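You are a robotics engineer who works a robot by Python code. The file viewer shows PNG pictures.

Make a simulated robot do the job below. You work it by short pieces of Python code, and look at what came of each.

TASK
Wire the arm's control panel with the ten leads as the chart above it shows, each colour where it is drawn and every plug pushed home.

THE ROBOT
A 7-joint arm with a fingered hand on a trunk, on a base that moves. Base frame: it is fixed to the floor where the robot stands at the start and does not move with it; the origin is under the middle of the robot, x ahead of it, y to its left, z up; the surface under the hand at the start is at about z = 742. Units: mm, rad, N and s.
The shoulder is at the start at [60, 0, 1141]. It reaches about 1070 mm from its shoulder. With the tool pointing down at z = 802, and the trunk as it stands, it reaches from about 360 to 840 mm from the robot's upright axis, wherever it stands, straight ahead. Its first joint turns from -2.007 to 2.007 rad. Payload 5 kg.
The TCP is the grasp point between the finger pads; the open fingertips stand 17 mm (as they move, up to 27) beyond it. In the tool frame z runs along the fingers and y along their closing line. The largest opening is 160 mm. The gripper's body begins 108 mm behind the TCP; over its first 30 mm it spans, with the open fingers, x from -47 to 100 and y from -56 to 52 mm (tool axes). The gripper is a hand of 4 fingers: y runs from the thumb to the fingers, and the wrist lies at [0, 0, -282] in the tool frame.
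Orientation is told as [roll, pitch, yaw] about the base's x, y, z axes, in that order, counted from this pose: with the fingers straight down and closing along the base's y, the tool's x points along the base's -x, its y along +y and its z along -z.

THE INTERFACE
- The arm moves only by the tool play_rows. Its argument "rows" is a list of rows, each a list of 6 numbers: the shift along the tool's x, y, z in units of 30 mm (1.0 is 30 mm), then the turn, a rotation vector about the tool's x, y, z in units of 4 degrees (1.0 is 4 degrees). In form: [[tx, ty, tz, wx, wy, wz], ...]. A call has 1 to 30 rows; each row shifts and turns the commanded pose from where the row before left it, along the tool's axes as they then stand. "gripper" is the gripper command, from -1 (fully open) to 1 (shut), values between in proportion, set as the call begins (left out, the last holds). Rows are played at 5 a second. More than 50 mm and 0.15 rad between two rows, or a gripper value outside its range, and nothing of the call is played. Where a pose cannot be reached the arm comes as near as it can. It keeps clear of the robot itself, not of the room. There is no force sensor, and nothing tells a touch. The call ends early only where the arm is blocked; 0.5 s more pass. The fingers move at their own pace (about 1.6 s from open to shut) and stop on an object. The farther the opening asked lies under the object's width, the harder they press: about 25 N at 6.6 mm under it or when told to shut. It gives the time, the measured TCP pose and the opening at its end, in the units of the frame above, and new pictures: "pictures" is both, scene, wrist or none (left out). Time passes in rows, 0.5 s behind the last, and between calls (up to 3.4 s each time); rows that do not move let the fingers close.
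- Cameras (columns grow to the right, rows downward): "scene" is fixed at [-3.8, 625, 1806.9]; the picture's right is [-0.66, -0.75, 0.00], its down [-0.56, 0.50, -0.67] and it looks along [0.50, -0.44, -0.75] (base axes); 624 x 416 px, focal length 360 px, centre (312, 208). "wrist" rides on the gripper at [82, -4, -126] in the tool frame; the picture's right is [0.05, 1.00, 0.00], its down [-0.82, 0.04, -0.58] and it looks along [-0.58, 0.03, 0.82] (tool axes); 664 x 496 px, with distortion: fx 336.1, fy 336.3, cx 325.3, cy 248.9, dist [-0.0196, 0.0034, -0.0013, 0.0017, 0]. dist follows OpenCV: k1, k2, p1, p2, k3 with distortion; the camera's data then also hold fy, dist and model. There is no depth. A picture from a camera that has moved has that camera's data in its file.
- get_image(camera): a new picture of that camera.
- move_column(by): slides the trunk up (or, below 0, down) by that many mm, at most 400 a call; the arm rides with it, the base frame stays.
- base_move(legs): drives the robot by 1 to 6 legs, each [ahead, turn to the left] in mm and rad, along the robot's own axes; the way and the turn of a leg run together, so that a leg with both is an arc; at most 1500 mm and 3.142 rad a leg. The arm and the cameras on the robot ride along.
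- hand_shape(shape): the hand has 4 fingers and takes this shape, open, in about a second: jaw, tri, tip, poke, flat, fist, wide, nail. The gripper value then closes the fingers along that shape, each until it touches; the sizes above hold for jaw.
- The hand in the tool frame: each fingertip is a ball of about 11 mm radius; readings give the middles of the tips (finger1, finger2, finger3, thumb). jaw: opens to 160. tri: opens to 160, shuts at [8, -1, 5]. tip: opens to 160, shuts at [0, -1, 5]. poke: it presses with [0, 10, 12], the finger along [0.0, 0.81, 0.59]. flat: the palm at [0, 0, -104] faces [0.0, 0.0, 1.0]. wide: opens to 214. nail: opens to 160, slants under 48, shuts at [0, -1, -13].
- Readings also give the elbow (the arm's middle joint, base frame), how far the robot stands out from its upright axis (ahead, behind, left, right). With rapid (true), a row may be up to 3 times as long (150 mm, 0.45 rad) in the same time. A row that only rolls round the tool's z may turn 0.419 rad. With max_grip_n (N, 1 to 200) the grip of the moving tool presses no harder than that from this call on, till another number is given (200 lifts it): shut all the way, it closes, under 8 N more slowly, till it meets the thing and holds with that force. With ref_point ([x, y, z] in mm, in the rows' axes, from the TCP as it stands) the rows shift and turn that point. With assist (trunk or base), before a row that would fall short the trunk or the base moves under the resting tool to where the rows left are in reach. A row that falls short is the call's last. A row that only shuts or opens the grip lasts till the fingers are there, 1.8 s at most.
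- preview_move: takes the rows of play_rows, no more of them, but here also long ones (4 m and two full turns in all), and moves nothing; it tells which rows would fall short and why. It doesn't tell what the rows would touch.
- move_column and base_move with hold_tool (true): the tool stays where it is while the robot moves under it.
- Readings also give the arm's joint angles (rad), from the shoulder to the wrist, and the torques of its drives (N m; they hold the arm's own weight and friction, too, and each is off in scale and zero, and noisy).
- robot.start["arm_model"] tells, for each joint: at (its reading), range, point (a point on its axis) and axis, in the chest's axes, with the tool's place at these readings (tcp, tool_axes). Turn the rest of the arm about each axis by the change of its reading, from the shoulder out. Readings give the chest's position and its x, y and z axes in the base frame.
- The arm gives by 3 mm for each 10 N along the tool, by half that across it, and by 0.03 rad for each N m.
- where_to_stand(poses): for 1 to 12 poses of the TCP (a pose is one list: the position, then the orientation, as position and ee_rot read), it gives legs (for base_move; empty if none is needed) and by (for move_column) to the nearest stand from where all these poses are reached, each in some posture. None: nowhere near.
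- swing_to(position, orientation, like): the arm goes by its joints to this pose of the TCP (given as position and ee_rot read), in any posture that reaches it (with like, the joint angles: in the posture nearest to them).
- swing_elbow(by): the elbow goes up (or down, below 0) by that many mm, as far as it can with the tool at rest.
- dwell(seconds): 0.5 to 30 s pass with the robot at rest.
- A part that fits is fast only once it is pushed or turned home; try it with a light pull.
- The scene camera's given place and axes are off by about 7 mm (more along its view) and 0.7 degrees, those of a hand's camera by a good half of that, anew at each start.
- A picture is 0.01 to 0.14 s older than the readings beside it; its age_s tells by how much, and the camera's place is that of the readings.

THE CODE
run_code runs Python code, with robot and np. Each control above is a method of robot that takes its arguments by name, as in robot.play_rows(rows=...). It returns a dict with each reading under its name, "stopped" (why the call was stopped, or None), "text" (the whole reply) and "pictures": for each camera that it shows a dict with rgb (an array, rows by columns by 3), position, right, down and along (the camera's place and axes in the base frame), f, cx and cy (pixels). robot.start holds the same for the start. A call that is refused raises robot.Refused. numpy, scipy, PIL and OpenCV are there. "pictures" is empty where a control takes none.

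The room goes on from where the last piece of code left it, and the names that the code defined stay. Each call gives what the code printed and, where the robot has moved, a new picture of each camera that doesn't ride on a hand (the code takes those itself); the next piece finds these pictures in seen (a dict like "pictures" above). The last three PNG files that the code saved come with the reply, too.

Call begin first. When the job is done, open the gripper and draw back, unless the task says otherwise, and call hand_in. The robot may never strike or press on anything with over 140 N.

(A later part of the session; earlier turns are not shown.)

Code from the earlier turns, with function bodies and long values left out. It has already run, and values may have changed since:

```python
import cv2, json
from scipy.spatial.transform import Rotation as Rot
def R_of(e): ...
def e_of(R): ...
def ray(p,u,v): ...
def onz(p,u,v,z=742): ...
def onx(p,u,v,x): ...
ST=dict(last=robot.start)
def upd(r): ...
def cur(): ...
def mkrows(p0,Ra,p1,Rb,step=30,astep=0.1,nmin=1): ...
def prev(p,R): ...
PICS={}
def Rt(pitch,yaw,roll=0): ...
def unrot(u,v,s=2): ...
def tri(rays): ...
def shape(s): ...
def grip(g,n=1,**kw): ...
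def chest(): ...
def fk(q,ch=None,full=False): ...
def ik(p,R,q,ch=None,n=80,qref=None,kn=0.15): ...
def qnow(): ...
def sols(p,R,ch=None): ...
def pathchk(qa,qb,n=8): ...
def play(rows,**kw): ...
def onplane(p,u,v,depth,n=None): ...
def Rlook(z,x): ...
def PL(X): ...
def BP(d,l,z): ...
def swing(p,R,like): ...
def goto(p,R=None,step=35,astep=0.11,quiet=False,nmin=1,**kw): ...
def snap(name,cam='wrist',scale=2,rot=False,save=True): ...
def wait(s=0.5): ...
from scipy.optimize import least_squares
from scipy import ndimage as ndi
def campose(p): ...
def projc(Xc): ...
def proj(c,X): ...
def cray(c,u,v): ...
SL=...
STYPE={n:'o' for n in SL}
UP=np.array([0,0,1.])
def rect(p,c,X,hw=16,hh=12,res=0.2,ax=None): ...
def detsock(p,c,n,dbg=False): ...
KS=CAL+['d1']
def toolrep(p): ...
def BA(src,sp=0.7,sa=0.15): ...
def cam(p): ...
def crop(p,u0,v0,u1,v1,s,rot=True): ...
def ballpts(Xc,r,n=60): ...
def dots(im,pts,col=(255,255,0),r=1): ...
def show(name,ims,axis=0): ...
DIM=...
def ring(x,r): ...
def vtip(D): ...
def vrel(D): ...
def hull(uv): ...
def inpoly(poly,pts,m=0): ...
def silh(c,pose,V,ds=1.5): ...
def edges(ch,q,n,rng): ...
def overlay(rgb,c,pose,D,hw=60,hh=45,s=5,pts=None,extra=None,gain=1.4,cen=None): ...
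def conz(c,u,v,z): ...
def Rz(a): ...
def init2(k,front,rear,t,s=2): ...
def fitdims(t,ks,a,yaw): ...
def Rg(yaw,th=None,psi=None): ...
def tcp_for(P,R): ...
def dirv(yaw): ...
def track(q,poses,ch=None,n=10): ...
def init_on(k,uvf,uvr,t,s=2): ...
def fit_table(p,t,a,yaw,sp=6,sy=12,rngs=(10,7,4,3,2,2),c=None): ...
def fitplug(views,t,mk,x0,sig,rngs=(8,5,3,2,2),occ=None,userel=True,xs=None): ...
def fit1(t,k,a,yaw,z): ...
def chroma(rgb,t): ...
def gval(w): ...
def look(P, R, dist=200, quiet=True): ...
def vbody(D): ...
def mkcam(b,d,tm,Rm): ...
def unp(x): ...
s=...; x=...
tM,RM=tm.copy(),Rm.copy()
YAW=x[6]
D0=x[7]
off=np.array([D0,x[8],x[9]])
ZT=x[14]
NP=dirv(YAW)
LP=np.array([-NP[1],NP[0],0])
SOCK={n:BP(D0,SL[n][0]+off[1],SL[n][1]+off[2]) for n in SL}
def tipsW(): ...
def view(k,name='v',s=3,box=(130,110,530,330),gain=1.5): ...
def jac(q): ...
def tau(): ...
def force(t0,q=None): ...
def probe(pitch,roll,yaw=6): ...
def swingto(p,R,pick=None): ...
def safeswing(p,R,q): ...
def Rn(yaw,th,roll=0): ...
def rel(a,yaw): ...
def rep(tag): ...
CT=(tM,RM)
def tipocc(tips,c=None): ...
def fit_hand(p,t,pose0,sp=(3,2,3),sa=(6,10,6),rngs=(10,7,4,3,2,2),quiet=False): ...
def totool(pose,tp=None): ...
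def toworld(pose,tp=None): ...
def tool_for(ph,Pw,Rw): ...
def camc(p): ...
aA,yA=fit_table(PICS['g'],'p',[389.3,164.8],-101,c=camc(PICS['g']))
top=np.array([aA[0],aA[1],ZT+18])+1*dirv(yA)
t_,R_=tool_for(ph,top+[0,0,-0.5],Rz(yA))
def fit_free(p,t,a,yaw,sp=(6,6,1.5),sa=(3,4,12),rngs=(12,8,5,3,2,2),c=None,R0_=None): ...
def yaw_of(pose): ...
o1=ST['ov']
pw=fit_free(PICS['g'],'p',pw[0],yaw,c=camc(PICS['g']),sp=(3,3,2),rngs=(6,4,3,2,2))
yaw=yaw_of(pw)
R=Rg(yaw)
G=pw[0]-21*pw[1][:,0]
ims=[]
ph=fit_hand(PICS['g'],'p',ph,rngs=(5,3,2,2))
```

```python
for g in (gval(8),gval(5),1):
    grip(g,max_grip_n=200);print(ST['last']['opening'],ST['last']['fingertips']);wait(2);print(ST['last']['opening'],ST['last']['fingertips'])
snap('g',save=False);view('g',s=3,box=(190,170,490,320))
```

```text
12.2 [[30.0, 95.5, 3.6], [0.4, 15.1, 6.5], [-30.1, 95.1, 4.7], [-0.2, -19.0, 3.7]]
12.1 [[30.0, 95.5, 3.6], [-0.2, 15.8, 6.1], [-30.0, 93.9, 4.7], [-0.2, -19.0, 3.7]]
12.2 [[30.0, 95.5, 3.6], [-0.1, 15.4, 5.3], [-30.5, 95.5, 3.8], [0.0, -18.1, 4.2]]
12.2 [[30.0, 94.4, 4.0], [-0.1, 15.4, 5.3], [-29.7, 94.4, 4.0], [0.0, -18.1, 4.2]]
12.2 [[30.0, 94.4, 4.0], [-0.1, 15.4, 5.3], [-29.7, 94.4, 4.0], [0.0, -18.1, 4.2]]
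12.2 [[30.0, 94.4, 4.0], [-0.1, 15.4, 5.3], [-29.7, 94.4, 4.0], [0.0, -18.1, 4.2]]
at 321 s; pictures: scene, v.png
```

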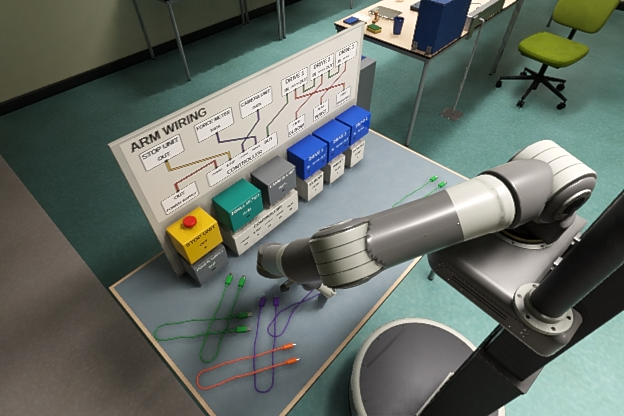

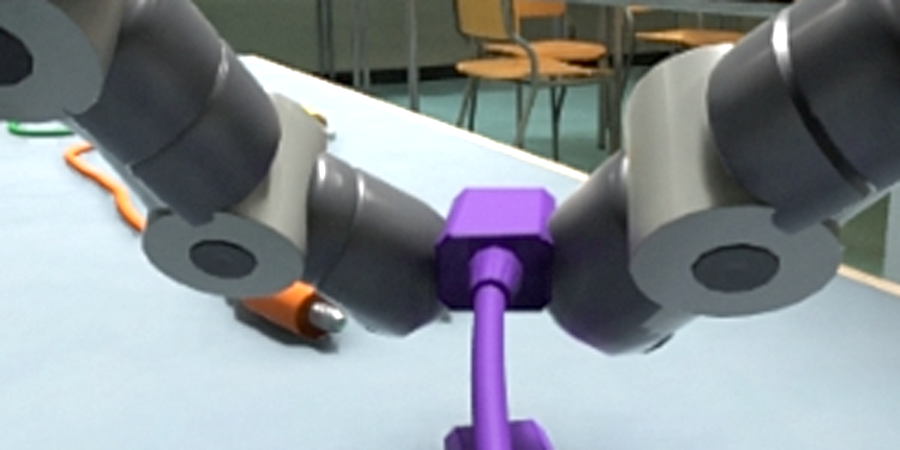

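```python
goto(tcp_for(G+[0,0,14],R),R,quiet=True);ims=[]
for w in (10,13.2):
    grip(gval(w));print(w,ST['last']['opening'],ST['last']['fingertips']);wait(3);print(w,ST['last']['opening'],ST['last']['fingertips'])
    snap('g',save=False);ims.append(view('g',None,2,(190,170,490,320)))
show('v',ims,1)
```

```text
10 11.8 [[30.0, 94.4, 4.0], [0.6, 16.1, 5.7], [-29.7, 94.4, 4.0], [0.2, -18.6, 3.6]]
10 12.4 [[30.0, 94.4, 4.0], [0.5, 15.4, 6.3], [-29.7, 94.4, 4.0], [-0.1, -19.9, 4.3]]
13.2 13.0 [[30.0, 94.4, 4.0], [-0.6, 16.9, 7.0], [-29.7, 94.4, 4.0], [0.3, -21.3, 4.3]]
13.2 13.6 [[30.4, 95.5, 2.9], [-0.5, 17.2, 5.8], [-29.6, 96.4, 3.2], [-0.2, -20.1, 3.3]]
at 329 s; pictures: scene, v.png
```

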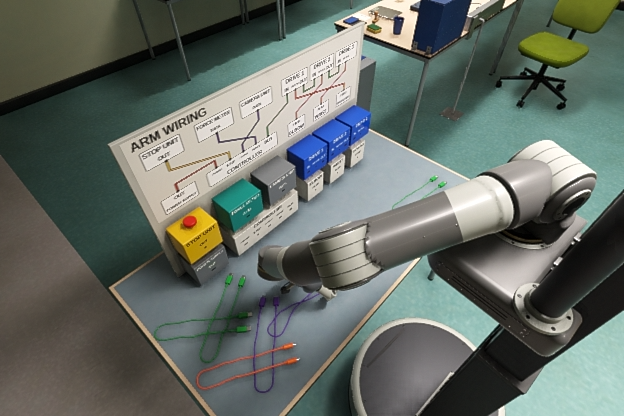

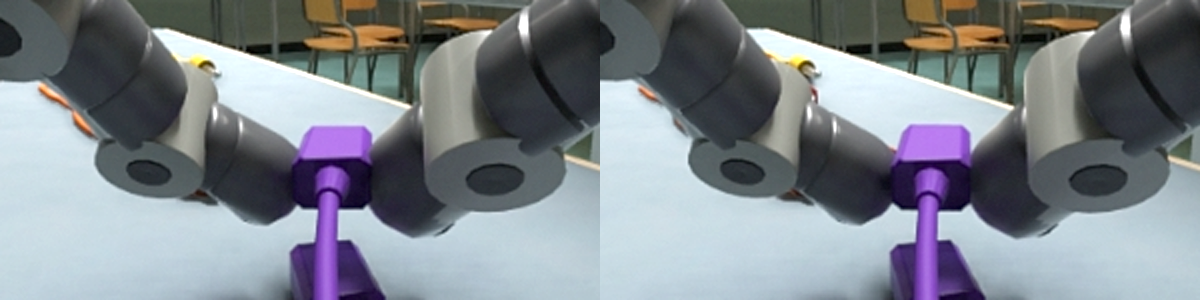

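```python
ims=[]
goto(tcp_for(G+[0,0,0.3],R),R,quiet=True,step=5);grip(gval(27));wait();snap('g',save=False)
print(ST['last']['fingertips'])
pw=fit_free(PICS['g'],'p',pw[0],yaw,c=camc(PICS['g']),sp=(3,3,2),rngs=(8,6,4,3,2,2));ims.append(view('g',None,2,(190,170,490,320)))
TH,PSI=46,-6.5
yaw=yaw_of(pw);R=Rg(yaw);G=pw[0]-21.5*pw[1][:,0];a=pw[0]
goto(tcp_for(G+[0,0,1],R),R,quiet=True,step=5);rep('open')
pw=fit_free(PICS['g'],'p',pw[0],yaw,c=camc(PICS['g']),sp=(3,3,2),rngs=(6,4,3,2,2))
show('v',ims,1)
```

```text
[[29.5, 123.7, -13.7], [-0.3, 25.1, 6.8], [-29.7, 125.8, -15.3], [-0.1, -27.1, 3.6]]
free fit [383.03 151.75  17.61] rpy [   0.11    0.49 -111.62] n 69 63 mad 0.21
open [[-65.6, 121.4, 19.7], [-21.8, 26.0, 19.9], [-19.7, -26.2, 18.2]] [[-0.3, 25.1, 6.8], [-0.1, -27.1, 3.6]] 27.4 F [-0.24  0.13 -0.49]
free fit [383.56 149.71  17.68] rpy [   0.09    0.62 -109.26] n 66 49 mad 0.14
at 332 s; pictures: scene, v.png
```

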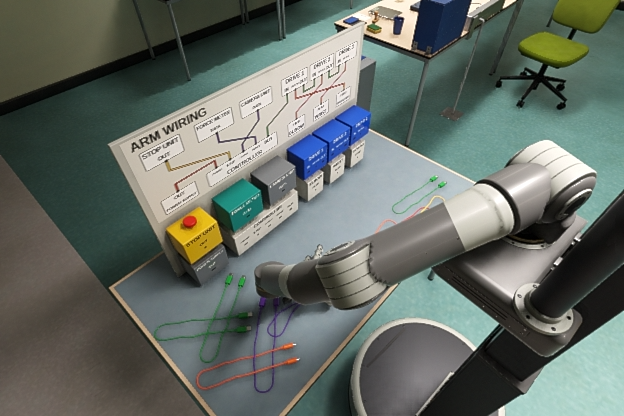

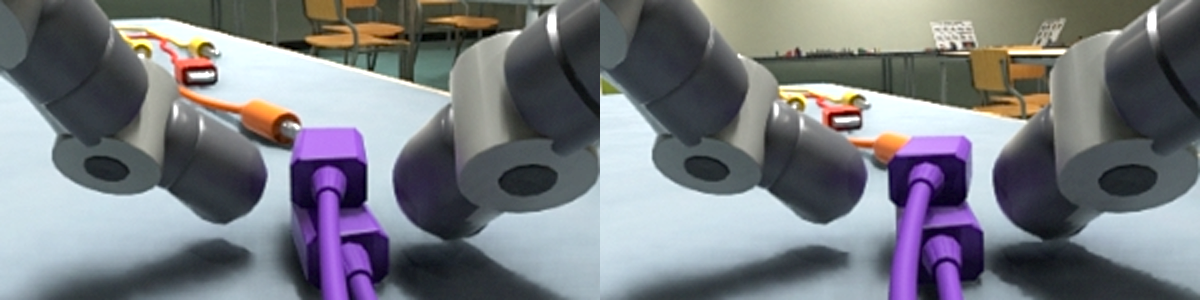

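```python
def octv(D):
    c=D.get('c',2.0);w,h=D['W']/2,D['H']/2
    return np.array([(w,h-c),(w-c,h),(-w+c,h),(-w,h-c),(-w,-h+c),(-w+c,-h),(w-c,-h),(w,-h+c)])
def cone_sil(tc,x0,r0,x1,r1):
    k=(r1-r0)/(x1-x0);rho=np.hypot(tc[1],tc[2]);s=(r0+k*(tc[0]-x0))/max(rho,1e-6)
    if abs(s)>=1: return []
    ph=np.arctan2(tc[2],tc[1]);return [(np.array([x0,r0*np.cos(a),r0*np.sin(a)]),np.array([x1,r1*np.cos(a),r1*np.sin(a)])) for a in(ph+np.arccos(s),ph-np.arccos(s))]
def model_segs(D,tc):
    L=D['L'];segs=[];fv,rv=tc[0]>0,tc[0]<-L
    if D['rd']:
        r=D['W']/2;A=np.linspace(0,2*np.pi,19);V=np.c_[r*np.cos(A),r*np.sin(A)]*1.008
        segs+=[(a,b,'b') for a,b in cone_sil(tc,-L,r,0,r)]
    else: V=octv(D);V=np.r_[V,V[:1]]
    vis=[]
    for k in range(len(V)-1):
        m=(V[k]+V[k+1])/2;d=V[k+1]-V[k];n=np.array([d[1],-d[0]]);n*=np.sign(n@m)/np.linalg.norm(n);vis.append((tc[1:]-m)@n/np.linalg.norm(tc))
    for k in range(len(V)-1):
        if fv or vis[k]>0.03: segs.append((np.r_[0,V[k]],np.r_[0,V[k+1]],'b'))
        if rv or vis[k]>0.03: segs.append((np.r_[-L,V[k]],np.r_[-L,V[k+1]],'b'))
        if not D['rd'] and (vis[k]>0)!=(vis[k-1]>0): segs.append((np.r_[-L,V[k]],np.r_[0,V[k]],'b'))
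    segs+=[(a,b,'r') for a,b in cone_sil(tc,-L-D['rl'],D['r1'],-L,D['r0'])]
    return segs
def track_edges(rgb,c,D,mk,x0,sig,xs=None,rngs=(3,2,1.5,1.5),balls=(),thr=0.12):
    F=np.sqrt(rgb.astype(np.float32)+4);x0=np.array(x0,float);x=x0.copy() if xs is None else np.array(xs,float);sig=np.array(sig,float)
    for rng in rngs:
        pose=mk(x);tc=(c[0]-pose[0])@pose[1];W=lambda X,pose:pose[0]+X@pose[1].T
        hr=silh(c,pose,vrel(D))[5];hb=silh(c,pose,vbody(D))[5];ht=silh(c,pose,vtip(D))[5];P=[];E=[];N=[];Wt=[]
        s=np.arange(-rng-1.5,rng+1.51,0.25)
        for A,B,kind in model_segs(D,tc):
            ua,ub=proj(c,W(A,pose)),proj(c,W(B,pose));ln=np.linalg.norm(ub-ua)
            if ln<2.2: continue
            n=np.array([(ub-ua)[1],-(ub-ua)[0]])/ln;m=max(1,int(round(ln/5)));tr=0 if D['rd'] and abs(A[0]-B[0])<1 else min(0.25,1.0/ln)
            for j in range(m):
                w=tr+(1-2*tr)*(j+np.linspace(0.1,0.9,5))/m;X=A+w[:,None]*(B-A);Xw=W(X,pose);q=proj(c,Xw);qm=q[2]
                if kind=='b' and tc[0]<-D['L'] and inpoly(hr,[qm],2.5)[0]: continue
                if kind=='b' and tc[0]>0 and inpoly(ht,[qm],2)[0]: continue
                if kind=='r' and tc[0]>-D['L'] and inpoly(hb,[qm],2)[0]: continue
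                d=Xw[2]-c[0];dl=np.linalg.norm(d);d/=dl;hid=False
                for Cb,rb in balls:
                    b=(Cb-c[0])@d;h2=rb*rb-(np.sum((Cb-c[0])**2)-b*b)
                    if h2>0 and b-np.sqrt(h2)*0.5<dl: hid=True
                if hid: continue
                Q=q[:,None]+s[None,:,None]*n
                v=np.stack([ndi.map_coordinates(F[...,ch],[Q[...,1],Q[...,0]],order=1,mode='nearest').mean(0) for ch in range(3)],1)
                g=np.linalg.norm(ndi.gaussian_filter1d(v,2.0,axis=0,order=1)*4,axis=1)
                pk=[k for k in range(5,len(s)-5) if g[k]>=g[k-1] and g[k]>g[k+1] and g[k]>thr]
                if not pk: continue
                k=max(pk,key=lambda k:g[k]*np.exp(-0.5*(s[k]/rng)**2));o=s[k]+0.25*0.5*(g[k-1]-g[k+1])/(g[k-1]-2*g[k]+g[k+1])
                P.append(X[2]);E.append(qm+o*n);N.append(n);Wt.append(min(1,g[k]/0.6)*(1 if kind=='b' else 0.6))
        P,E,N,Wt=map(np.array,(P,E,N,Wt));fs=max(1.2,rng)
        raw=lambda x:((proj(c,W(P,mk(x)))-E)*N).sum(1)
        def res(x):
            r=raw(x)/0.3;return np.r_[Wt*np.sign(r)*fs*np.sqrt(np.log1p((r/fs)**2)),(x-x0)/sig]
        so=least_squares(res,x,max_nfev=20);x=so.x
    r=raw(x);return x,dict(n=len(r),nin=int((np.abs(r)<0.5).sum()),mad=float(np.median(np.abs(r))),sd=np.sqrt(np.diag(np.linalg.pinv(so.jac.T@so.jac))),pts=E,cost=so.cost)
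def ov2(rgb,c,pose,D,pts=None,hw=50,hh=38,s=6,extra=None,gain=1.7):
    m=proj(c,pose[0]-pose[1][:,0]*D['L']*0.5);u0=int(np.clip(m[0]-hw,0,664-2*hw));v0=int(np.clip(m[1]-hh,0,496-2*hh))
    im,f=crop({'rgb':rgb},u0,v0,u0+2*hw,v0+2*hh,s);im=(255*np.clip(im/255*gain,0,1)**0.7).astype(np.uint8)
    for A,B,k in model_segs(D,(c[0]-pose[0])@pose[1]):
        n=max(2,int(np.linalg.norm(proj(c,pose[0]+pose[1]@A)-proj(c,pose[0]+pose[1]@B))/2));X=A+np.linspace(0,1,n)[:,None]*(B-A);dots(im,f(proj(c,pose[0]+X@pose[1].T)),(255,255,255),1)
    dots(im,f(silh(c,pose,vtip(D),2.5)[3]),(0,255,255),1)
    if pts is not None: dots(im,f(pts),(255,0,0) if D is not DIM['r'] and D is not DIM['o'] else (0,0,255),2)
    if extra is not None: dots(im,f(extra),(255,255,0),1)
    return np.ascontiguousarray(im[::-1,::-1])
def refine(p,t,pose0,c,balls,sp,sa,rngs=(3,2,1.5,1.5),pre=None,userel=False):
    D=DIM[t];cen=np.array([-D['L']*0.75,0,0]);sa=list(sa)
    if D['rd']: sa[0]=0.1
    def mk(x):
        Rr=pose0[1]@Rot.from_rotvec(np.radians(x[3:])).as_matrix();return pose0[0]+pose0[1]@(cen+x[:3])-Rr@cen,Rr
    xs=None
    if pre: xs,_=fitplug([(p['rgb'],c)],t,lambda x:(mk(x),D),np.zeros(6),list(sp)+sa,rngs=pre,userel=userel)
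    x,info=track_edges(p['rgb'],c,D,mk,np.zeros(6),list(sp)+sa,xs,rngs,balls)
    pose=mk(x);ST['ov']=ov2(p['rgb'],c,pose,D,info['pts']);return pose,x,info
def fit_hand(p,t,pose0,sp=(2,2,2),sa=(5,8,6),pre=(8,5,3),quiet=False,rngs=(3,2,1.5,1.5)):
    T=np.array(p['tips']);pose,x,info=refine(p,t,pose0,(tM,RM),[(T[1],11.3),(T[3],13.3)],sp,sa,rngs,pre)
    Tp=(T[[1,3,2]]-pose[0])@pose[1]
    if not quiet: print('hand d',x.round(1),'sd',info['sd'].round(1),'n',info['n'],info['nin'],'mad %.2f'%info['mad'],'tips',Tp.round(1).tolist())
    return pose
grip(gval(11));print(ST['last']['opening'],ST['last']['fingertips'])
goto(tcp_for(G+[0,0,30],R),R,quiet=True,step=8);print(ST['last']['opening'],ST['last']['fingertips'])
wait(5);print(ST['last']['opening'],ST['last']['fingertips']);snap('g',save=False)
ph=fit_hand(PICS['g'],'p',totool(pw,(tcp_for(G+[0,0,1],R),R)));show('v',[ST['ov']])
```

```text
14.3 [[30.0, 112.1, -4.7], [-0.1, 15.4, 6.3], [-30.0, 109.6, -2.7], [0.0, -19.5, 4.8]]
14.5 [[30.5, 94.3, 4.3], [-0.1, 15.4, 6.3], [-30.4, 98.6, 2.8], [-0.7, -18.7, 3.7]]
14.5 [[30.5, 94.3, 4.3], [-0.1, 15.4, 6.3], [-30.4, 98.6, 2.8], [-0.7, -18.7, 3.7]]
hand d [ 2.7 -0.5 -0.   0.9 -2.1 -1.1] sd [0.9 0.2 0.2 0.7 0.3 0.6] n 21 17 mad 0.12 tips [[-25.6, 16.1, 1.0], [-25.0, -18.1, 1.1], [-11.2, 98.6, 29.9]]
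at 340 s; pictures: scene, v.png
```

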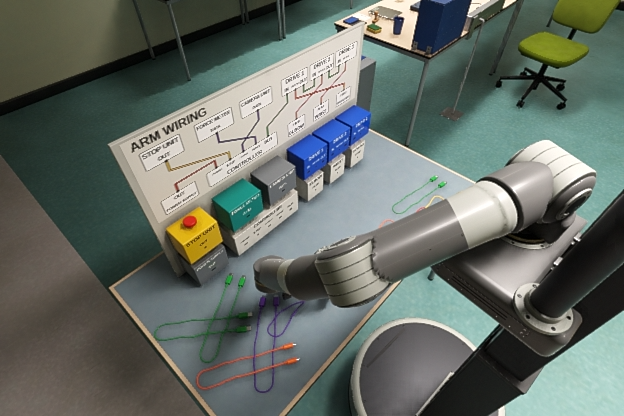

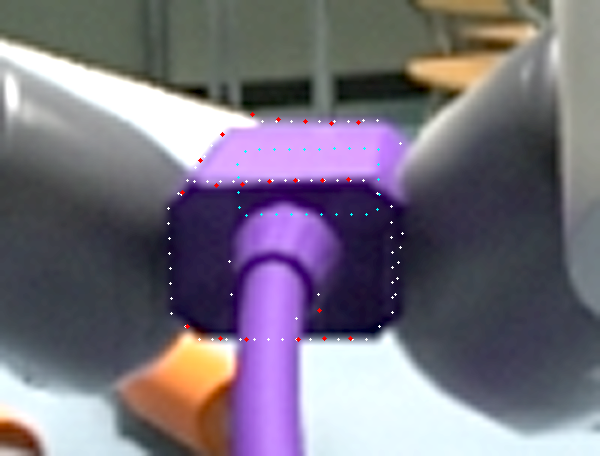

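```python
p=PICS['g'];m=proj(CT,ph[0]-ph[1][:,0]*14);print(m)
u,v=int(m[0]),int(m[1])
print(np.c_[np.arange(v-24,v+24),p['rgb'][v-24:v+24,u-13:u-9].mean(1).round()].astype(int).tolist())
for X in([0,0,6],[-27.3,0,6],[-27.3,0,-6]): print(proj(CT,ph[0]+ph[1]@np.array(X)))
im=cv2.resize(p['rgb'][v-30:v+30,u-40:u+40],None,fx=10,fy=10,interpolation=cv2.INTER_NEAREST)[::-1,::-1];show('v',[im])
```

```text
[322.42 236.34]
[[212, 133, 148, 154], [213, 132, 148, 154], [214, 132, 148, 155], [215, 136, 151, 158], [216, 123, 134, 144], [217, 52, 58, 70], [218, 5, 6, 19], [219, 2, 1, 12], [220, 5, 3, 14], [221, 5, 3, 14], [222, 6, 3, 13], [223, 6, 4, 14], [224, 6, 2, 13], [225, 7, 3, 15], [226, 6, 3, 16], [227, 8, 4, 17], [228, 8, 5, 18], [229, 8, 5, 18], [230, 6, 4, 16], [231, 7, 4, 16], [232, 6, 4, 16], [233, 7, 4, 17], [234, 6, 3, 16], [235, 8, 4, 18], [236, 9, 5, 20], [237, 10, 5, 21], [238, 11, 5, 22], [239, 11, 6, 24], [240, 11, 5, 24], [241, 11, 3, 26], [242, 14, 2, 32], [243, 34, 14, 58], [244, 73, 44, 106], [245, 118, 80, 158], [246, 121, 78, 165], [247, 122, 77, 166], [248, 124, 78, 168], [249, 123, 78, 168], [250, 121, 76, 165], [251, 118, 74, 161], [252, 112, 77, 149], [253, 74, 57, 100], [254, 42, 41, 54], [255, 37, 43, 41], [256, 28, 34, 29], [257, 8, 12, 9], [258, 4, 6, 5], [259, 6, 6, 6]]
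[320.59 253.26]
[325.05 243.37]
[324.42 216.97]
at 340 s; pictures: v.png
```

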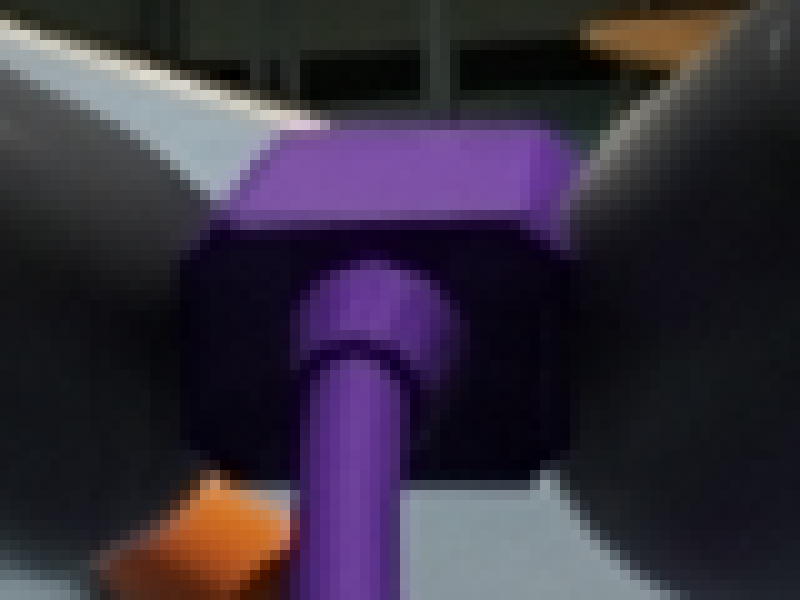

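```python
import inspect
def track_edges(rgb,c,D,mk,x0,sig,xs=None,rngs=(3,2,1.5,1.5),balls=(),thr=2.0):
    F=rgb.astype(np.float32);x0=np.array(x0,float);x=x0.copy() if xs is None else np.array(xs,float);sig=np.array(sig,float)
    for rng in rngs:
        pose=mk(x);tc=(c[0]-pose[0])@pose[1];W=lambda X,pose:pose[0]+X@pose[1].T
        hr=silh(c,pose,vrel(D))[5];hb=silh(c,pose,vbody(D))[5];ht=silh(c,pose,vtip(D))[5];P=[];E=[];N=[];Wt=[]
        s=np.arange(-rng-1.5,rng+1.51,0.25)
        for A,B,kind in model_segs(D,tc):
            ua,ub=proj(c,W(A,pose)),proj(c,W(B,pose));ln=np.linalg.norm(ub-ua)
            if ln<2.2: continue
            n=np.array([(ub-ua)[1],-(ub-ua)[0]])/ln;m=max(1,int(round(ln/5)));tr=0 if D['rd'] and abs(A[0]-B[0])<1 else min(0.25,1.0/ln)
            for j in range(m):
                w=tr+(1-2*tr)*(j+np.linspace(0.1,0.9,5))/m;X=A+w[:,None]*(B-A);Xw=W(X,pose);q=proj(c,Xw);qm=q[2]
                if kind=='b' and tc[0]<-D['L'] and inpoly(hr,[qm],2.0)[0]: continue
                if kind=='b' and tc[0]>0 and inpoly(ht,[qm],2)[0]: continue
                if kind=='r' and tc[0]>-D['L'] and inpoly(hb,[qm],2)[0]: continue
                d=Xw[2]-c[0];dl=np.linalg.norm(d);d/=dl;hid=False
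                for Cb,rb in balls:
                    b=(Cb-c[0])@d;h2=rb*rb-(np.sum((Cb-c[0])**2)-b*b)
                    if h2>0 and b-np.sqrt(h2)*0.3<dl: hid=True
                if hid: continue
                Q=q[:,None]+s[None,:,None]*n
                v=np.stack([ndi.map_coordinates(F[...,ch],[Q[...,1],Q[...,0]],order=1,mode='nearest').mean(0) for ch in range(3)],1)
                g=np.linalg.norm(ndi.gaussian_filter1d(v,2.0,axis=0,order=1)*4,axis=1)
                pk=[k for k in range(5,len(s)-5) if g[k]>=g[k-1] and g[k]>g[k+1] and g[k]>thr]
                if not pk: continue
                k=max(pk,key=lambda k:np.sqrt(g[k])*np.exp(-0.5*(s[k]/rng)**2));o=s[k]+0.25*0.5*(g[k-1]-g[k+1])/(g[k-1]-2*g[k]+g[k+1])
                P.append(X[2]);E.append(qm+o*n);N.append(n);Wt.append(min(1,np.sqrt(g[k]/14))*(1 if kind=='b' else 0.6))
        P,E,N,Wt=map(np.array,(P,E,N,Wt));fs=max(1.2,rng)
        raw=lambda x:((proj(c,W(P,mk(x)))-E)*N).sum(1)
        def res(x):
            r=raw(x)/0.3;return np.r_[Wt*np.sign(r)*fs*np.sqrt(np.log1p((r/fs)**2)),(x-x0)/sig]
        so=least_squares(res,x,max_nfev=20);x=so.x
    r=raw(x);return x,dict(n=len(r),nin=int((np.abs(r)<0.5).sum()),mad=float(np.median(np.abs(r))),sd=np.sqrt(np.diag(np.linalg.pinv(so.jac.T@so.jac))),pts=E,cost=so.cost)
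def ov2(rgb,c,pose,D,pts=None,hw=50,hh=38,s=6,extra=None,gain=1.15):
    m=proj(c,pose[0]-pose[1][:,0]*D['L']*0.5);u0=int(np.clip(m[0]-hw,0,664-2*hw));v0=int(np.clip(m[1]-hh,0,496-2*hh))
    im,f=crop({'rgb':rgb},u0,v0,u0+2*hw,v0+2*hh,s);im=(255*np.clip(im/255*gain,0,1)**0.7).astype(np.uint8)
    for A,B,k in model_segs(D,(c[0]-pose[0])@pose[1]):
        n=max(2,int(np.linalg.norm(proj(c,pose[0]+pose[1]@A)-proj(c,pose[0]+pose[1]@B))/2));X=A+np.linspace(0,1,n)[:,None]*(B-A);dots(im,f(proj(c,pose[0]+X@pose[1].T)),(255,255,255),1)
    dots(im,f(silh(c,pose,vtip(D),2.5)[3]),(0,255,255),1)
    if pts is not None: dots(im,f(pts),(255,0,0) if D is not DIM['r'] and D is not DIM['o'] else (0,0,255),2)
    if extra is not None: dots(im,f(extra),(255,255,0),1)
    return np.ascontiguousarray(im[::-1,::-1])
ph=fit_hand(PICS['g'],'p',ph,sp=(4,2,2));ph=fit_hand(PICS['g'],'p',ph,sp=(4,2,2),pre=None);show('v',[ST['ov']])
def plug_target(n,gap,t,dl=0,dz=0,dyaw=0,dpit=0,droll=0):
    # pose of the plug with its metal tip `gap` mm before the face
    Rw=Rz(YAW+dyaw)@Rot.from_euler('yx',[-dpit,droll],degrees=True).as_matrix()
    return SOCK[n]-gap*NP+dl*LP+dz*UP-DIM[t]['tl']*Rw[:,0],Rw
t1,R1=tool_for(ph,*plug_target('c_force',110,'p',dz=25))
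t0_,R0_=ST['cmd'];up=t0_+[0,0,40]
print(robot.preview_move(rows=mkrows(t0_,R0_,up,R0_,200,.5)+mkrows(up,R0_,t1,R1,100,.3))['text'],qnow(),track(qnow(),[(up,R0_),(t1,R1),(t1+120*NP-25*UP,R1)]))
```

```text
hand d [-2.  -0.2  0.4  0.1  0.5  0.2] sd [0.8 0.1 0.2 0.7 0.2 0.5] n 31 25 mad 0.19 tips [[-23.5, 16.3, 0.5], [-23.0, -17.9, 0.7], [-9.1, 98.8, 29.5]]
hand d [-0.3 -0.   0.1  0.   0.   0.1] sd [0.8 0.1 0.2 0.7 0.2 0.5] n 31 25 mad 0.21 tips [[-23.2, 16.3, 0.5], [-22.8, -17.9, 0.7], [-8.7, 98.8, 29.4]]
every row is in reach
fingertips at the last pose, as now bent (base frame): [[535.0, 216.0, 799.0], [569.0, 140.0, 814.0], [576.0, 223.0, 842.0], [573.0, 106.0, 814.0]] [-1.3   1.66 -0.68  1.41  0.18  1.24  0.54] (np.float64(0.3854774522059867), np.float64(0.04243482916536575), [array([-1.3 ,  1.66, -0.68,  1.41,  0.18,  1.24,  0.54]), array([-1.33,  1.57, -0.7 ,  1.5 ,  0.17,  1.25,  0.51]), array([-1.45,  1.95, -0.84,  2.07,  0.35, -1.16,  0.42]), array([-1.21,  2.01, -1.02,  1.71,  0.14, -0.99,  0.45])])
at 340 s; pictures: scene, v.png
```

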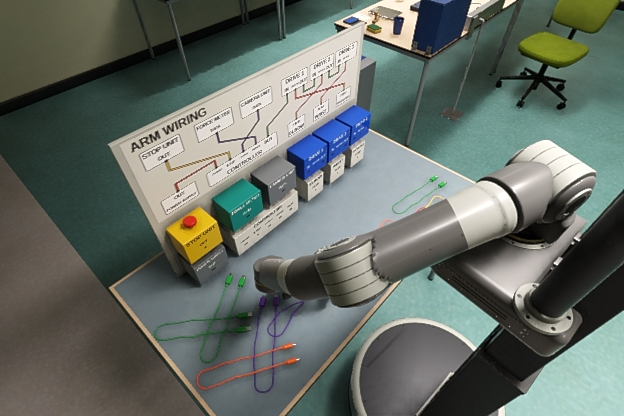

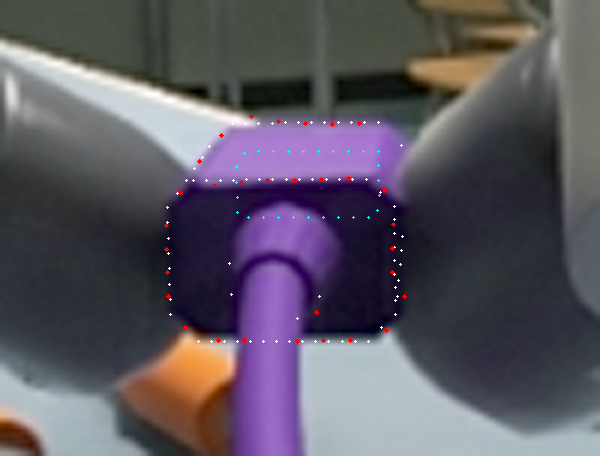

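```python
goto(up,R0_,quiet=True,step=20)
goto(t1,R1,step=20,astep=0.07);wait();snap('g',rot=True,scale=1.6)
ph=fit_hand(PICS['g'],'p',ph);show('v',[ST['ov']])
```

```text
at [577.45  68.17 817.9 ] err [0.55 1.06 0.39] aerr [-0.06  0.14  0.3 ] q [-1.22  1.75 -0.71  2.05  0.37 -1.17  0.07]
hand d [-1.7  0.5  0.5  0.9  0.1 -2.1] sd [0.7 0.1 0.1 0.7 0.2 0.6] n 29 23 mad 0.13 tips [[-23.2, 16.3, -0.3], [-20.5, -18.4, 0.5], [-9.5, 94.5, 25.2]]
at 348 s; pictures: scene, g.png, v.png
```

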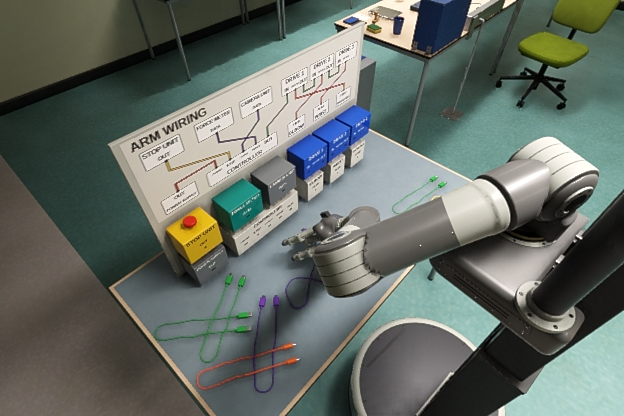

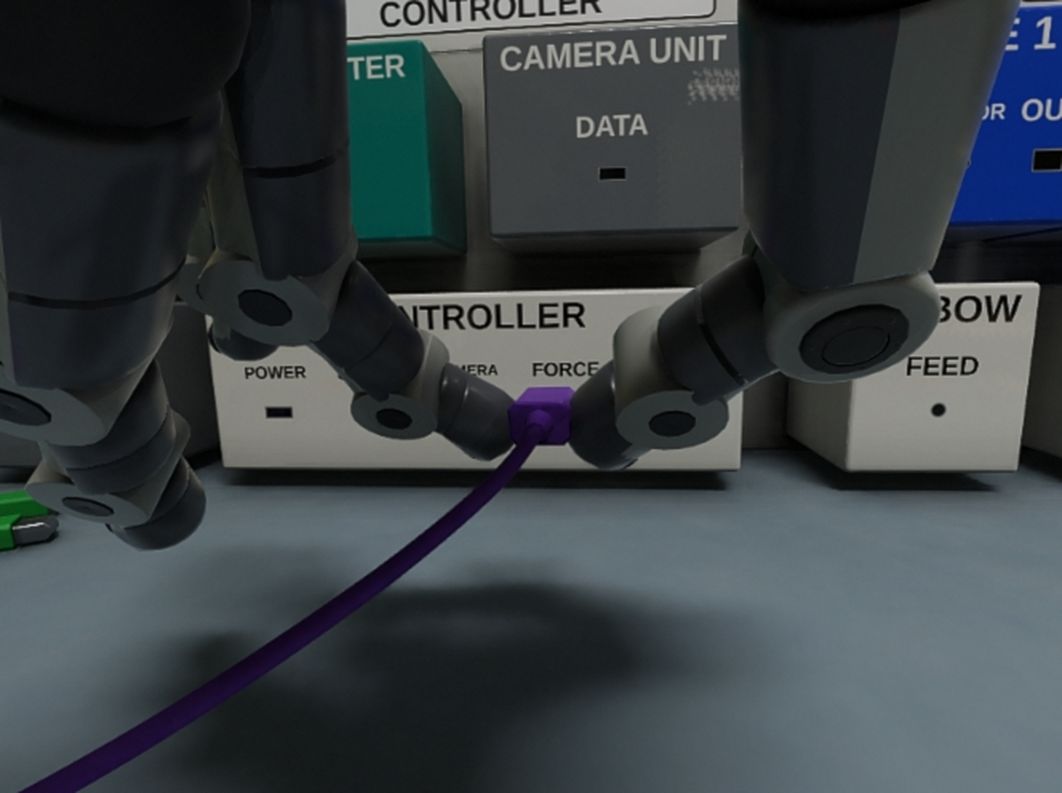

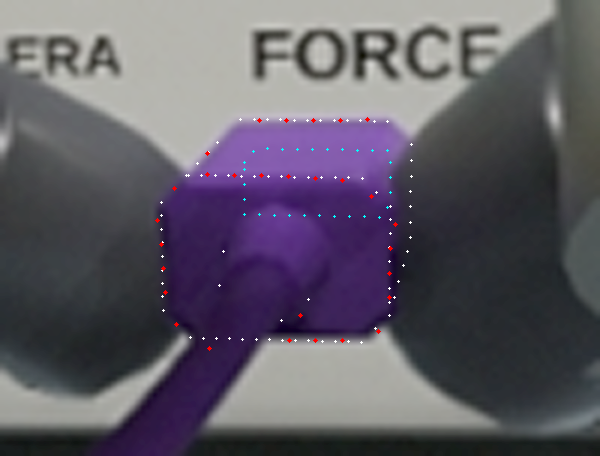

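```python
CSK=dict(zip(KS,unp(x if len(x)>100 else s.x)[-1][:len(KS)]))
RES=0.25;ML0,ML1,MZ0,MZ1=440,-470,990,770
mA,mB=np.meshgrid(np.arange(ML0,ML1,-RES),np.arange(MZ0,MZ1,-RES))
def PW(l,z): return D0*NP+(np.asarray(l)[...,None]+off[1])*LP+(np.asarray(z)[...,None]+off[2])*UP
MP=PW(mA,mB)
hm=np.zeros((496,664),np.uint8)
cv2.fillPoly(hm,[np.array([unrot(*q) for q in[(0,0),(400,0),(270,180),(250,400),(190,510),(100,660),(0,660)]],np.int32),np.array([unrot(*q) for q in[(930,0),(1328,0),(1328,580),(1190,560),(1130,310),(970,70)]],np.int32)],1)
hm=cv2.dilate(hm,np.ones((9,9),np.uint8))
def gray(rgb): return rgb.astype(np.float32)@np.array([.35,.45,.2],np.float32)
acc=np.zeros(mA.shape,np.float32);wsum=acc.copy()
for k in KS:
    c=CSK[k];Pc=(MP-c[0])@c[1];uv=projc(np.where(Pc[...,2:]>30,Pc,[0,1e3,1.])).astype(np.float32)
    ok=(uv[...,0]>2)&(uv[...,0]<661)&(uv[...,1]>2)&(uv[...,1]<493)&(np.abs(Pc[...,0])<1.3*Pc[...,2])&(np.abs(Pc[...,1])<Pc[...,2])
    uv=np.clip(uv,-5,700);ok&=cv2.remap(hm,uv[...,0],uv[...,1],cv2.INTER_NEAREST)==0
    g=cv2.remap(gray(PICS[k]['rgb']),uv[...,0],uv[...,1],cv2.INTER_CUBIC);d=np.linalg.norm(Pc,axis=2)
    w=(cv2.GaussianBlur(cv2.erode(ok.astype(np.float32),np.ones((41,41))),(0,0),7)*ok*((D0-c[0]@NP)/d)**4*(200/d)**4).astype(np.float32)
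    acc+=w*g;wsum+=w
MOS=acc/np.maximum(wsum,1e-9)
UN=[(370,56,912),(200,58,912),(40,58,912),(-130,58,912),(-265,58,912),(-400,58,912),(370,56,789),(120,146,789),(-130,42,789),(-265,42,789),(-400,42,789)]
gx=cv2.Sobel(cv2.GaussianBlur(MOS,(0,0),2),cv2.CV_32F,1,0)/8;gy=cv2.Sobel(cv2.GaussianBlur(MOS,(0,0),2),cv2.CV_32F,0,1)/8
mi=lambda l,z:(int(round((MZ0-z)/RES)),int(round((ML0-l)/RES)))
PATCH=[(l,z,10 if STYPE[n] in'rpg' else 7,7) for n,(l,z) in SL.items()]
for lc,hw,zs in UN:
    for zr in([zs+23.5,zs+55]):
        for l in np.arange(lc+hw-8,lc-hw+7,-11):
            i,j=mi(l,zr);a_,b_=gx[i-28:i+29,j-28:j+29],gy[i-28:i+29,j-28:j+29]
            e=np.linalg.eigvalsh([[np.mean(a_*a_),np.mean(a_*b_)],[np.mean(a_*b_),np.mean(b_*b_)]])[0]
            if e>2.5: PATCH.append((l,zr,7,8))
print(len(PATCH))
vis=cv2.cvtColor(np.clip(MOS*1.3,0,255).astype(np.uint8),cv2.COLOR_GRAY2RGB)
for l,z,a_,b_ in PATCH: i,j=mi(l,z);cv2.circle(vis,(j,i),4,(255,0,0),-1)
show('v',[cv2.resize(vis,None,fx=0.42,fy=0.42,interpolation=cv2.INTER_AREA)])
def locate(p,c0=None,srch=4,sp=1.0,sa=0.08,quiet=False,thr=0.86):
    c0=cam(p) if c0 is None else c0;G_=gray(p['rgb']);X=[];U=[];c=c0
    for l,z,a_,b_ in PATCH:
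        Xc=(PW(l,z)-c[0])@c[1]
        if Xc[2]<60 or abs(Xc[0])>0.95*Xc[2] or abs(Xc[1])>0.72*Xc[2] or np.linalg.norm(Xc)>2.2*(D0-c[0]@NP): continue
        i,j=mi(l,z);ni,nj,m=int(b_/RES),int(a_/RES),int(srch/RES);l0,z0=ML0-j*RES,MZ0-i*RES
        A,B=np.meshgrid(l0-np.arange(-nj-m,nj+m+1)*RES,z0-np.arange(-ni-m,ni+m+1)*RES);uv=proj(c,PW(A,B)).astype(np.float32)
        r=cv2.matchTemplate(cv2.remap(G_,uv[...,0],uv[...,1],cv2.INTER_CUBIC),np.ascontiguousarray(MOS[i-ni:i+ni+1,j-nj:j+nj+1]),cv2.TM_CCOEFF_NORMED)
        y,x_=np.unravel_index(r.argmax(),r.shape)
        if r[y,x_]<thr or y in(0,2*m) or x_ in(0,2*m): continue
        dy=0.5*(r[y-1,x_]-r[y+1,x_])/(r[y-1,x_]-2*r[y,x_]+r[y+1,x_]);dx=0.5*(r[y,x_-1]-r[y,x_+1])/(r[y,x_-1]-2*r[y,x_]+r[y,x_+1])
        X.append(PW(l0,z0));U.append(proj(c,PW(l0-(x_+dx-m)*RES,z0-(y+dy-m)*RES)))
    if len(X)<2: print('locate: too few',len(X));ST['nloc']=len(X);return c0
    X,U=np.array(X),np.array(U);piv=c0[0]+c0[1][:,2]*150
    def mk(x):
        Rr=Rot.from_rotvec(np.radians(x[3:])).as_matrix();return piv+Rr@(c0[0]-piv)+x[:3],Rr@c0[1]
    def res(x,fs):
        r=(proj(mk(x),X)-U).ravel()/0.15;return np.r_[np.sign(r)*fs*np.sqrt(np.log1p((r/fs)**2)),x[:3]/sp,x[3:]/sa]
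    xx=np.zeros(6)
    for fs in(30,6,2): xx=least_squares(res,xx,args=(fs,)).x
    r=np.linalg.norm(proj(mk(xx),X)-U,axis=1);ST['nloc']=int((r<0.5).sum())
    if not quiet: print('locate n',len(X),ST['nloc'],'mad %.2f'%np.median(r),'d',PL(xx[:3]),xx[3:])
    return mk(xx)
def toolfrom(c): R=c[1]@RM.T;return c[0]-R@tM,R
def status(n,t,ph,c,pr=True):
    pw=toworld(ph,toolfrom(c));tip=pw[0]+DIM[t]['tl']*pw[1][:,0];e=PL(tip-SOCK[n]);ang=Rot.from_matrix(Rz(YAW).T@pw[1]).as_euler('xyz',degrees=True)*[1,-1,1]
    if pr: print('tip rel socket (in,left,up)',e,'roll,pitch,yaw',ang.round(1))
    return e,ang
c=locate(PICS['g']);status('c_force','p',ph,c);print(PL(toolfrom(c)[0]-ST['cmd'][0]))
```

```text
194
locate n 46 46 mad 0.08 d [-0.59 -0.09  1.17] [ 0.05  0.12 -0.03]
tip rel socket (in,left,up) [-111.49    0.75   26.07] roll,pitch,yaw [ 0.9 -0.3 -2. ]
[0.19 1.33 0.72]
at 348 s; pictures: v.png
```

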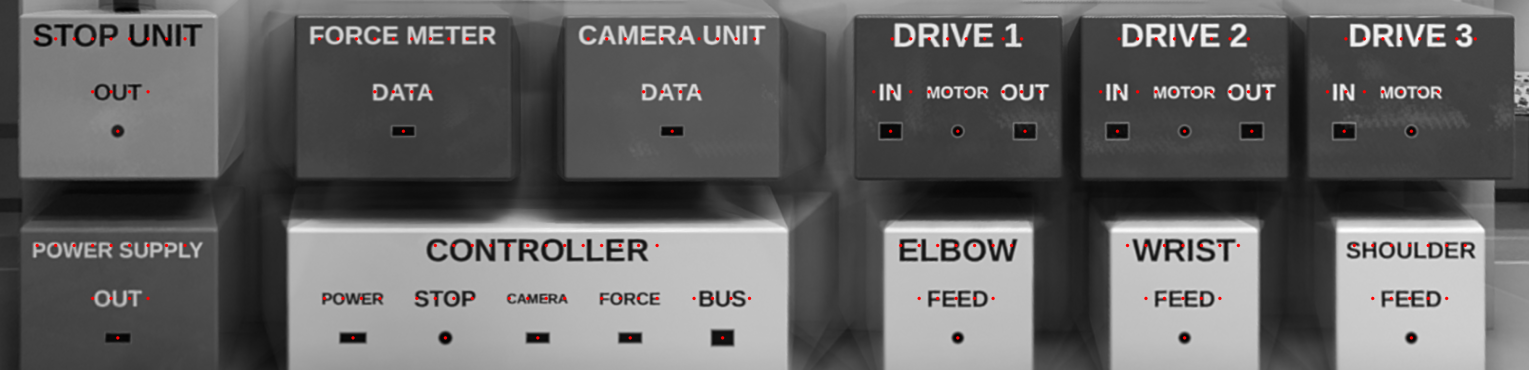

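```python
H={}  # held plug: t, ph
def measure(n,pre=None,pr=True,sp=(1.5,1.5,1.5),sa=(3,5,4)):
    p=snap('g',save=False);H['ph']=fit_hand(p,H['t'],H['ph'],sp=sp,sa=sa,pre=pre,quiet=not pr);H['c']=locate(p,quiet=True)
    if pr: print('nloc',ST['nloc'],end=' ')
    return status(n,H['t'],H['ph'],H['c'],pr)
def steer(n,gap,step=12,**kw):
    td,Rd=tool_for(H['ph'],*plug_target(n,gap,H['t'],**kw));tm_,Rm_=toolfrom(H['c']);tc,Rc=ST['cmd']
    goto(tc+(td-tm_),Rd@Rm_.T@Rc,quiet=True,step=step,astep=0.05);wait()
H.update(t='p',ph=ph,c=c)
for gap in(30,8,4,4):
    steer('c_force',gap);measure('c_force')
show('v',[ST['ov']]);view('g','v2',2,(30,100,630,400))
```

```text
hand d [-0.9 -0.1  0.2 -0.7 -0.  -0.3] sd [0.6 0.1 0.1 0.6 0.2 0.6] n 29 23 mad 0.09 tips [[-22.3, 16.4, -0.3], [-19.5, -18.2, -0.0], [-9.0, 94.4, 26.1]]
nloc 17 tip rel socket (in,left,up) [-31.73  -0.23  -2.29] roll,pitch,yaw [-0.7 -0.2 -0.2]
hand d [-0.5 -0.1  0.1 -0.3  0.4  0.4] sd [0.6 0.1 0.1 0.6 0.2 0.6] n 30 28 mad 0.06 tips [[-21.7, 16.5, -0.3], [-19.1, -18.2, -0.2], [-7.9, 94.2, 26.7]]
nloc 13 tip rel socket (in,left,up) [-8.11 -1.39  1.61] roll,pitch,yaw [-0.2 -0.2  0.3]
hand d [ 0.1  0.  -0.   0.1  0.  -0.1] sd [0.6 0.1 0.1 0.6 0.2 0.6] n 30 26 mad 0.08 tips [[-21.8, 16.5, -0.3], [-19.2, -18.2, -0.1], [-8.3, 94.2, 26.5]]
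nloc 13 tip rel socket (in,left,up) [-3.53  0.7  -1.43] roll,pitch,yaw [-0.1 -0.2  0.2]
hand d [-0.2 -0.   0.  -0.2 -0.   0.1] sd [0.6 0.1 0.1 0.6 0.2 0.5] n 33 28 mad 0.11 tips [[-21.6, 16.5, -0.3], [-19.0, -18.2, -0.2], [-7.8, 94.1, 26.8]]
nloc 13 tip rel socket (in,left,up) [-4.76 -0.66  0.27] roll,pitch,yaw [ 0.1  0.2 -0.3]
at 354 s; pictures: scene, v.png, v2.png
```

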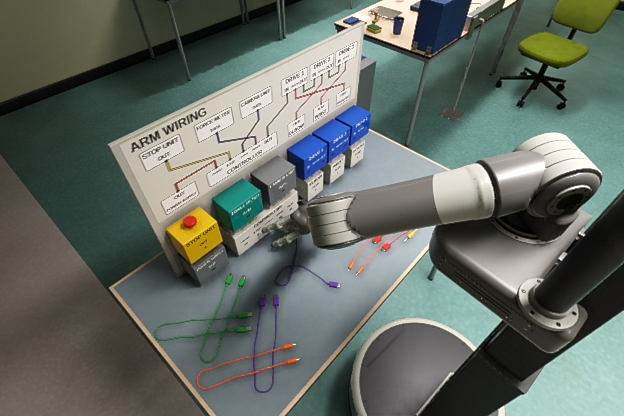

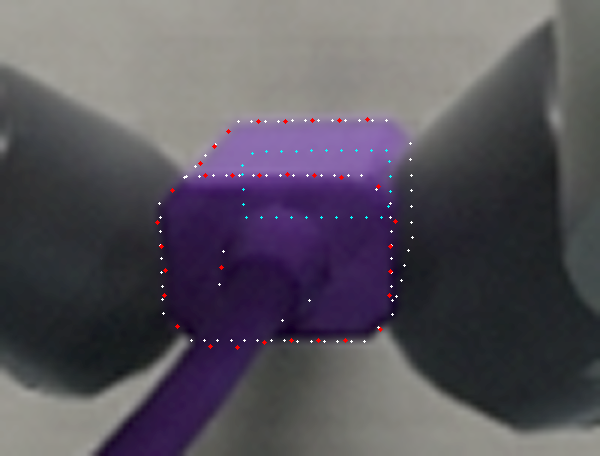

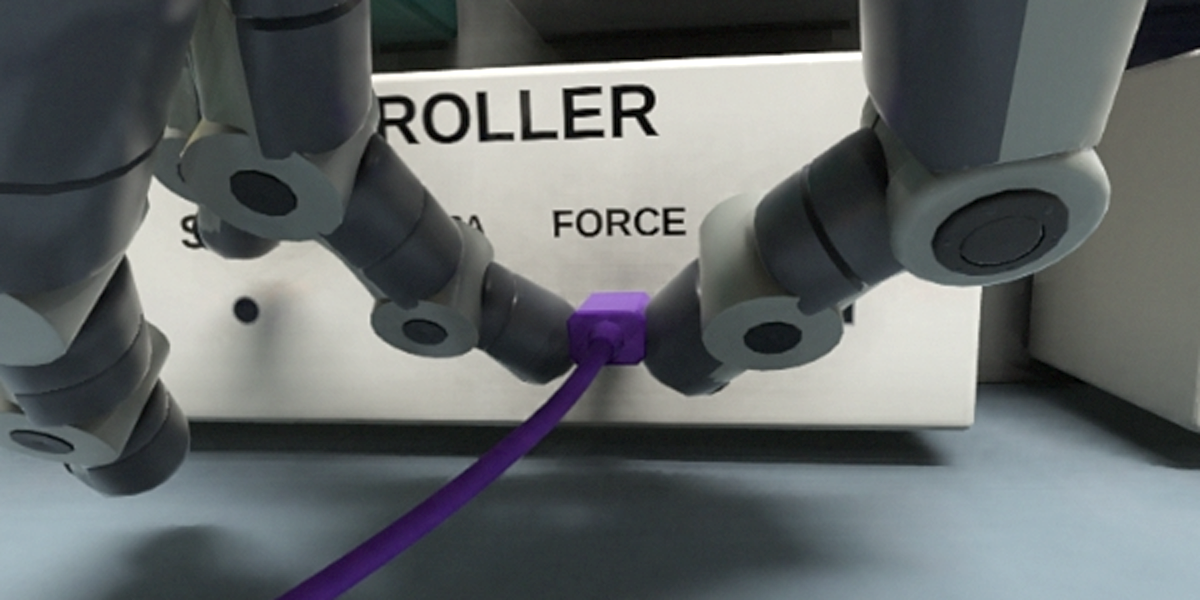

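```python
p=PICS['g'];ph=H['ph'];m=proj(CT,ph[0]-ph[1][:,0]*14);u,v=int(m[0]),int(m[1])
print(np.c_[np.arange(v-24,v+22),p['rgb'][v-24:v+22,u-10:u-7,1].mean(1).round()].astype(int).tolist())
for X in([0,0,6],[-27.3,0,6],[-27.3,0,-6]): print(proj(CT,ph[0]+ph[1]@np.array(X)))
def tl(): 
    p=snap('g',save=False);c=locate(p,quiet=True);t,R=toolfrom(c);return PL(t-ST['cmd'][0]),np.degrees(Rot.from_matrix(R@ST['cmd'][1].T).as_rotvec())
for i in range(2): wait(1);print('rest',*tl())
for d in([0,0.5,0],[0,0.5,0],[0,-1,0],[0,0,0.5],[0,0,0.5],[0,0,-1],[-2,0,0],[2,0,0]):
    goto(ST['cmd'][0]+BP(*d),quiet=True);a_=tl()[0];wait(1);print(d,a_,*tl())
```

```text
[[212, 68], [213, 67], [214, 67], [215, 68], [216, 69], [217, 29], [218, 8], [219, 11], [220, 11], [221, 11], [222, 10], [223, 11], [224, 10], [225, 11], [226, 11], [227, 12], [228, 13], [229, 12], [230, 10], [231, 9], [232, 9], [233, 10], [234, 10], [235, 10], [236, 10], [237, 11], [238, 12], [239, 13], [240, 12], [241, 13], [242, 16], [243, 24], [244, 43], [245, 56], [246, 60], [247, 62], [248, 62], [249, 63], [250, 64], [251, 65], [252, 65], [253, 70], [254, 96], [255, 97], [256, 97], [257, 96]]
[320.46 253.36]
[326.89 244.22]
[326.21 216.68]
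rest [-0.43 -0.07 -1.18] [ 0.08  0.31 -0.16]
rest [-0.42 -0.06 -1.17] [ 0.08  0.31 -0.16]
[0, 0.5, 0] [-0.36 -0.5  -1.19] [-0.32 -0.42 -1.36] [ 0.09  0.31 -0.15]
[0, 0.5, 0] [-0.    0.63 -0.95] [ 0.02  0.65 -0.7 ] [ 0.06  0.36 -0.06]
[0, -1, 0] [-0.23  0.46 -0.96] [-0.2   0.43 -0.94] [ 0.09  0.33 -0.2 ]
[0, 0, 0.5] [-0.08  0.62 -0.63] [-0.07  0.59 -0.64] [ 0.08  0.31 -0.2 ]
[0, 0, 0.5] [-0.06  0.6  -1.13] [-0.06  0.6  -1.13] [ 0.08  0.31 -0.2 ]
[0, 0, -1] [-0.06  0.59 -0.14] [ 0.05  0.08 -0.38] [ 0.07  0.31 -0.19]
[-2, 0, 0] [-0.09 -0.63 -0.5 ] [ 0.07 -0.36 -0.52] [ 0.07  0.33 -0.13]
[2, 0, 0] [-0.31 -0.1  -0.71] [-0.38 -0.31 -0.7 ] [ 0.05  0.31 -0.11]
at 368 s; pictures: scene
```

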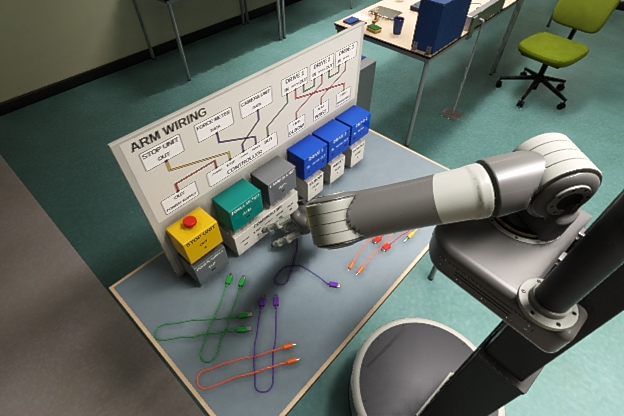

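```python
def Fp(t0): return PL(force(t0))
def brief(n,t0,tag=''):
    e,ang=measure(n,pr=False);T=(np.array(ST['last']['fingertips'])[[1,3,2]]-H['ph'][0])@H['ph'][1]
    lag=PL(toolfrom(H['c'])[0]-ST['cmd'][0])
    print(tag,'tip',e.round(1),'ang',ang.round(1),'F',Fp(t0).round(0),'lag',lag.round(1),'grip x %.1f %.1f z %.1f f3 %.1f'%(T[0,0],T[1,0],T[:2,2].mean(),T[2,0]),'op',ST['last']['opening'],'n',ST['nloc'])
    return e,ang,Fp(t0),lag
n='c_force';t0=tau();e,ang,F,lag=brief(n,t0)
for i in range(6):
    cor=-0.5*e*[0,1,1] if e[0]<0 else np.zeros(3)
    goto(ST['cmd'][0]+BP(*(cor+[2,0,0])),quiet=True);e,ang,F,lag=brief(n,t0,i)
    if F[0]<-12: break
view('g','v',3,(130,150,530,330))
```

```text
tip [-5.3 -1.   0.8] ang [0.7 0.1 0.7] F [ 0.  0. -0.] lag [-0.4 -0.3 -0.7] grip x -20.7 -18.7 z -0.3 f3 -5.6 op 14.3 n 13
0 tip [-3.3 -0.2  0.3] ang [0.7 0.1 0.7] F [ 0.  0. -1.] lag [-0.3 -0.1 -0.8] grip x -20.6 -18.7 z -0.3 f3 -5.4 op 14.3 n 14
1 tip [-0.6 -0.2  0.2] ang [0.9 0.1 0.7] F [ 0.  0. -1.] lag [ 0.4 -0.1 -0.8] grip x -20.6 -18.6 z -0.4 f3 -5.6 op 14.3 n 13
2 tip [ 0.3 -0.1  0.2] ang [0.8 0.2 0.6] F [-1. -0. -1.] lag [-0.5 -0.1 -0.8] grip x -20.6 -18.5 z -0.4 f3 -5.7 op 14.7 n 13
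3 tip [2.1 0.1 0.1] ang [ 1.2 -0.4  1. ] F [-5. -0.  1.] lag [-1.  -0.2 -0.5] grip x -20.7 -18.8 z -0.3 f3 -5.5 op 14.8 n 13
4 tip [2.7 0.3 0.2] ang [ 0.1 -0.1  0.6] F [-6. -0. -1.] lag [-1.8 -0.  -0.8] grip x -20.2 -18.9 z -0.4 f3 -5.6 op 15.1 n 13
5 tip [ 3.6 -0.7  0.1] ang [-0.6 -1.  -0.8] F [-8. -0. -2.] lag [-2.6 -0.1 -0.3] grip x -20.4 -18.3 z -0.4 f3 -7.9 op 15.1 n 12
at 371 s; pictures: scene, v.png
```

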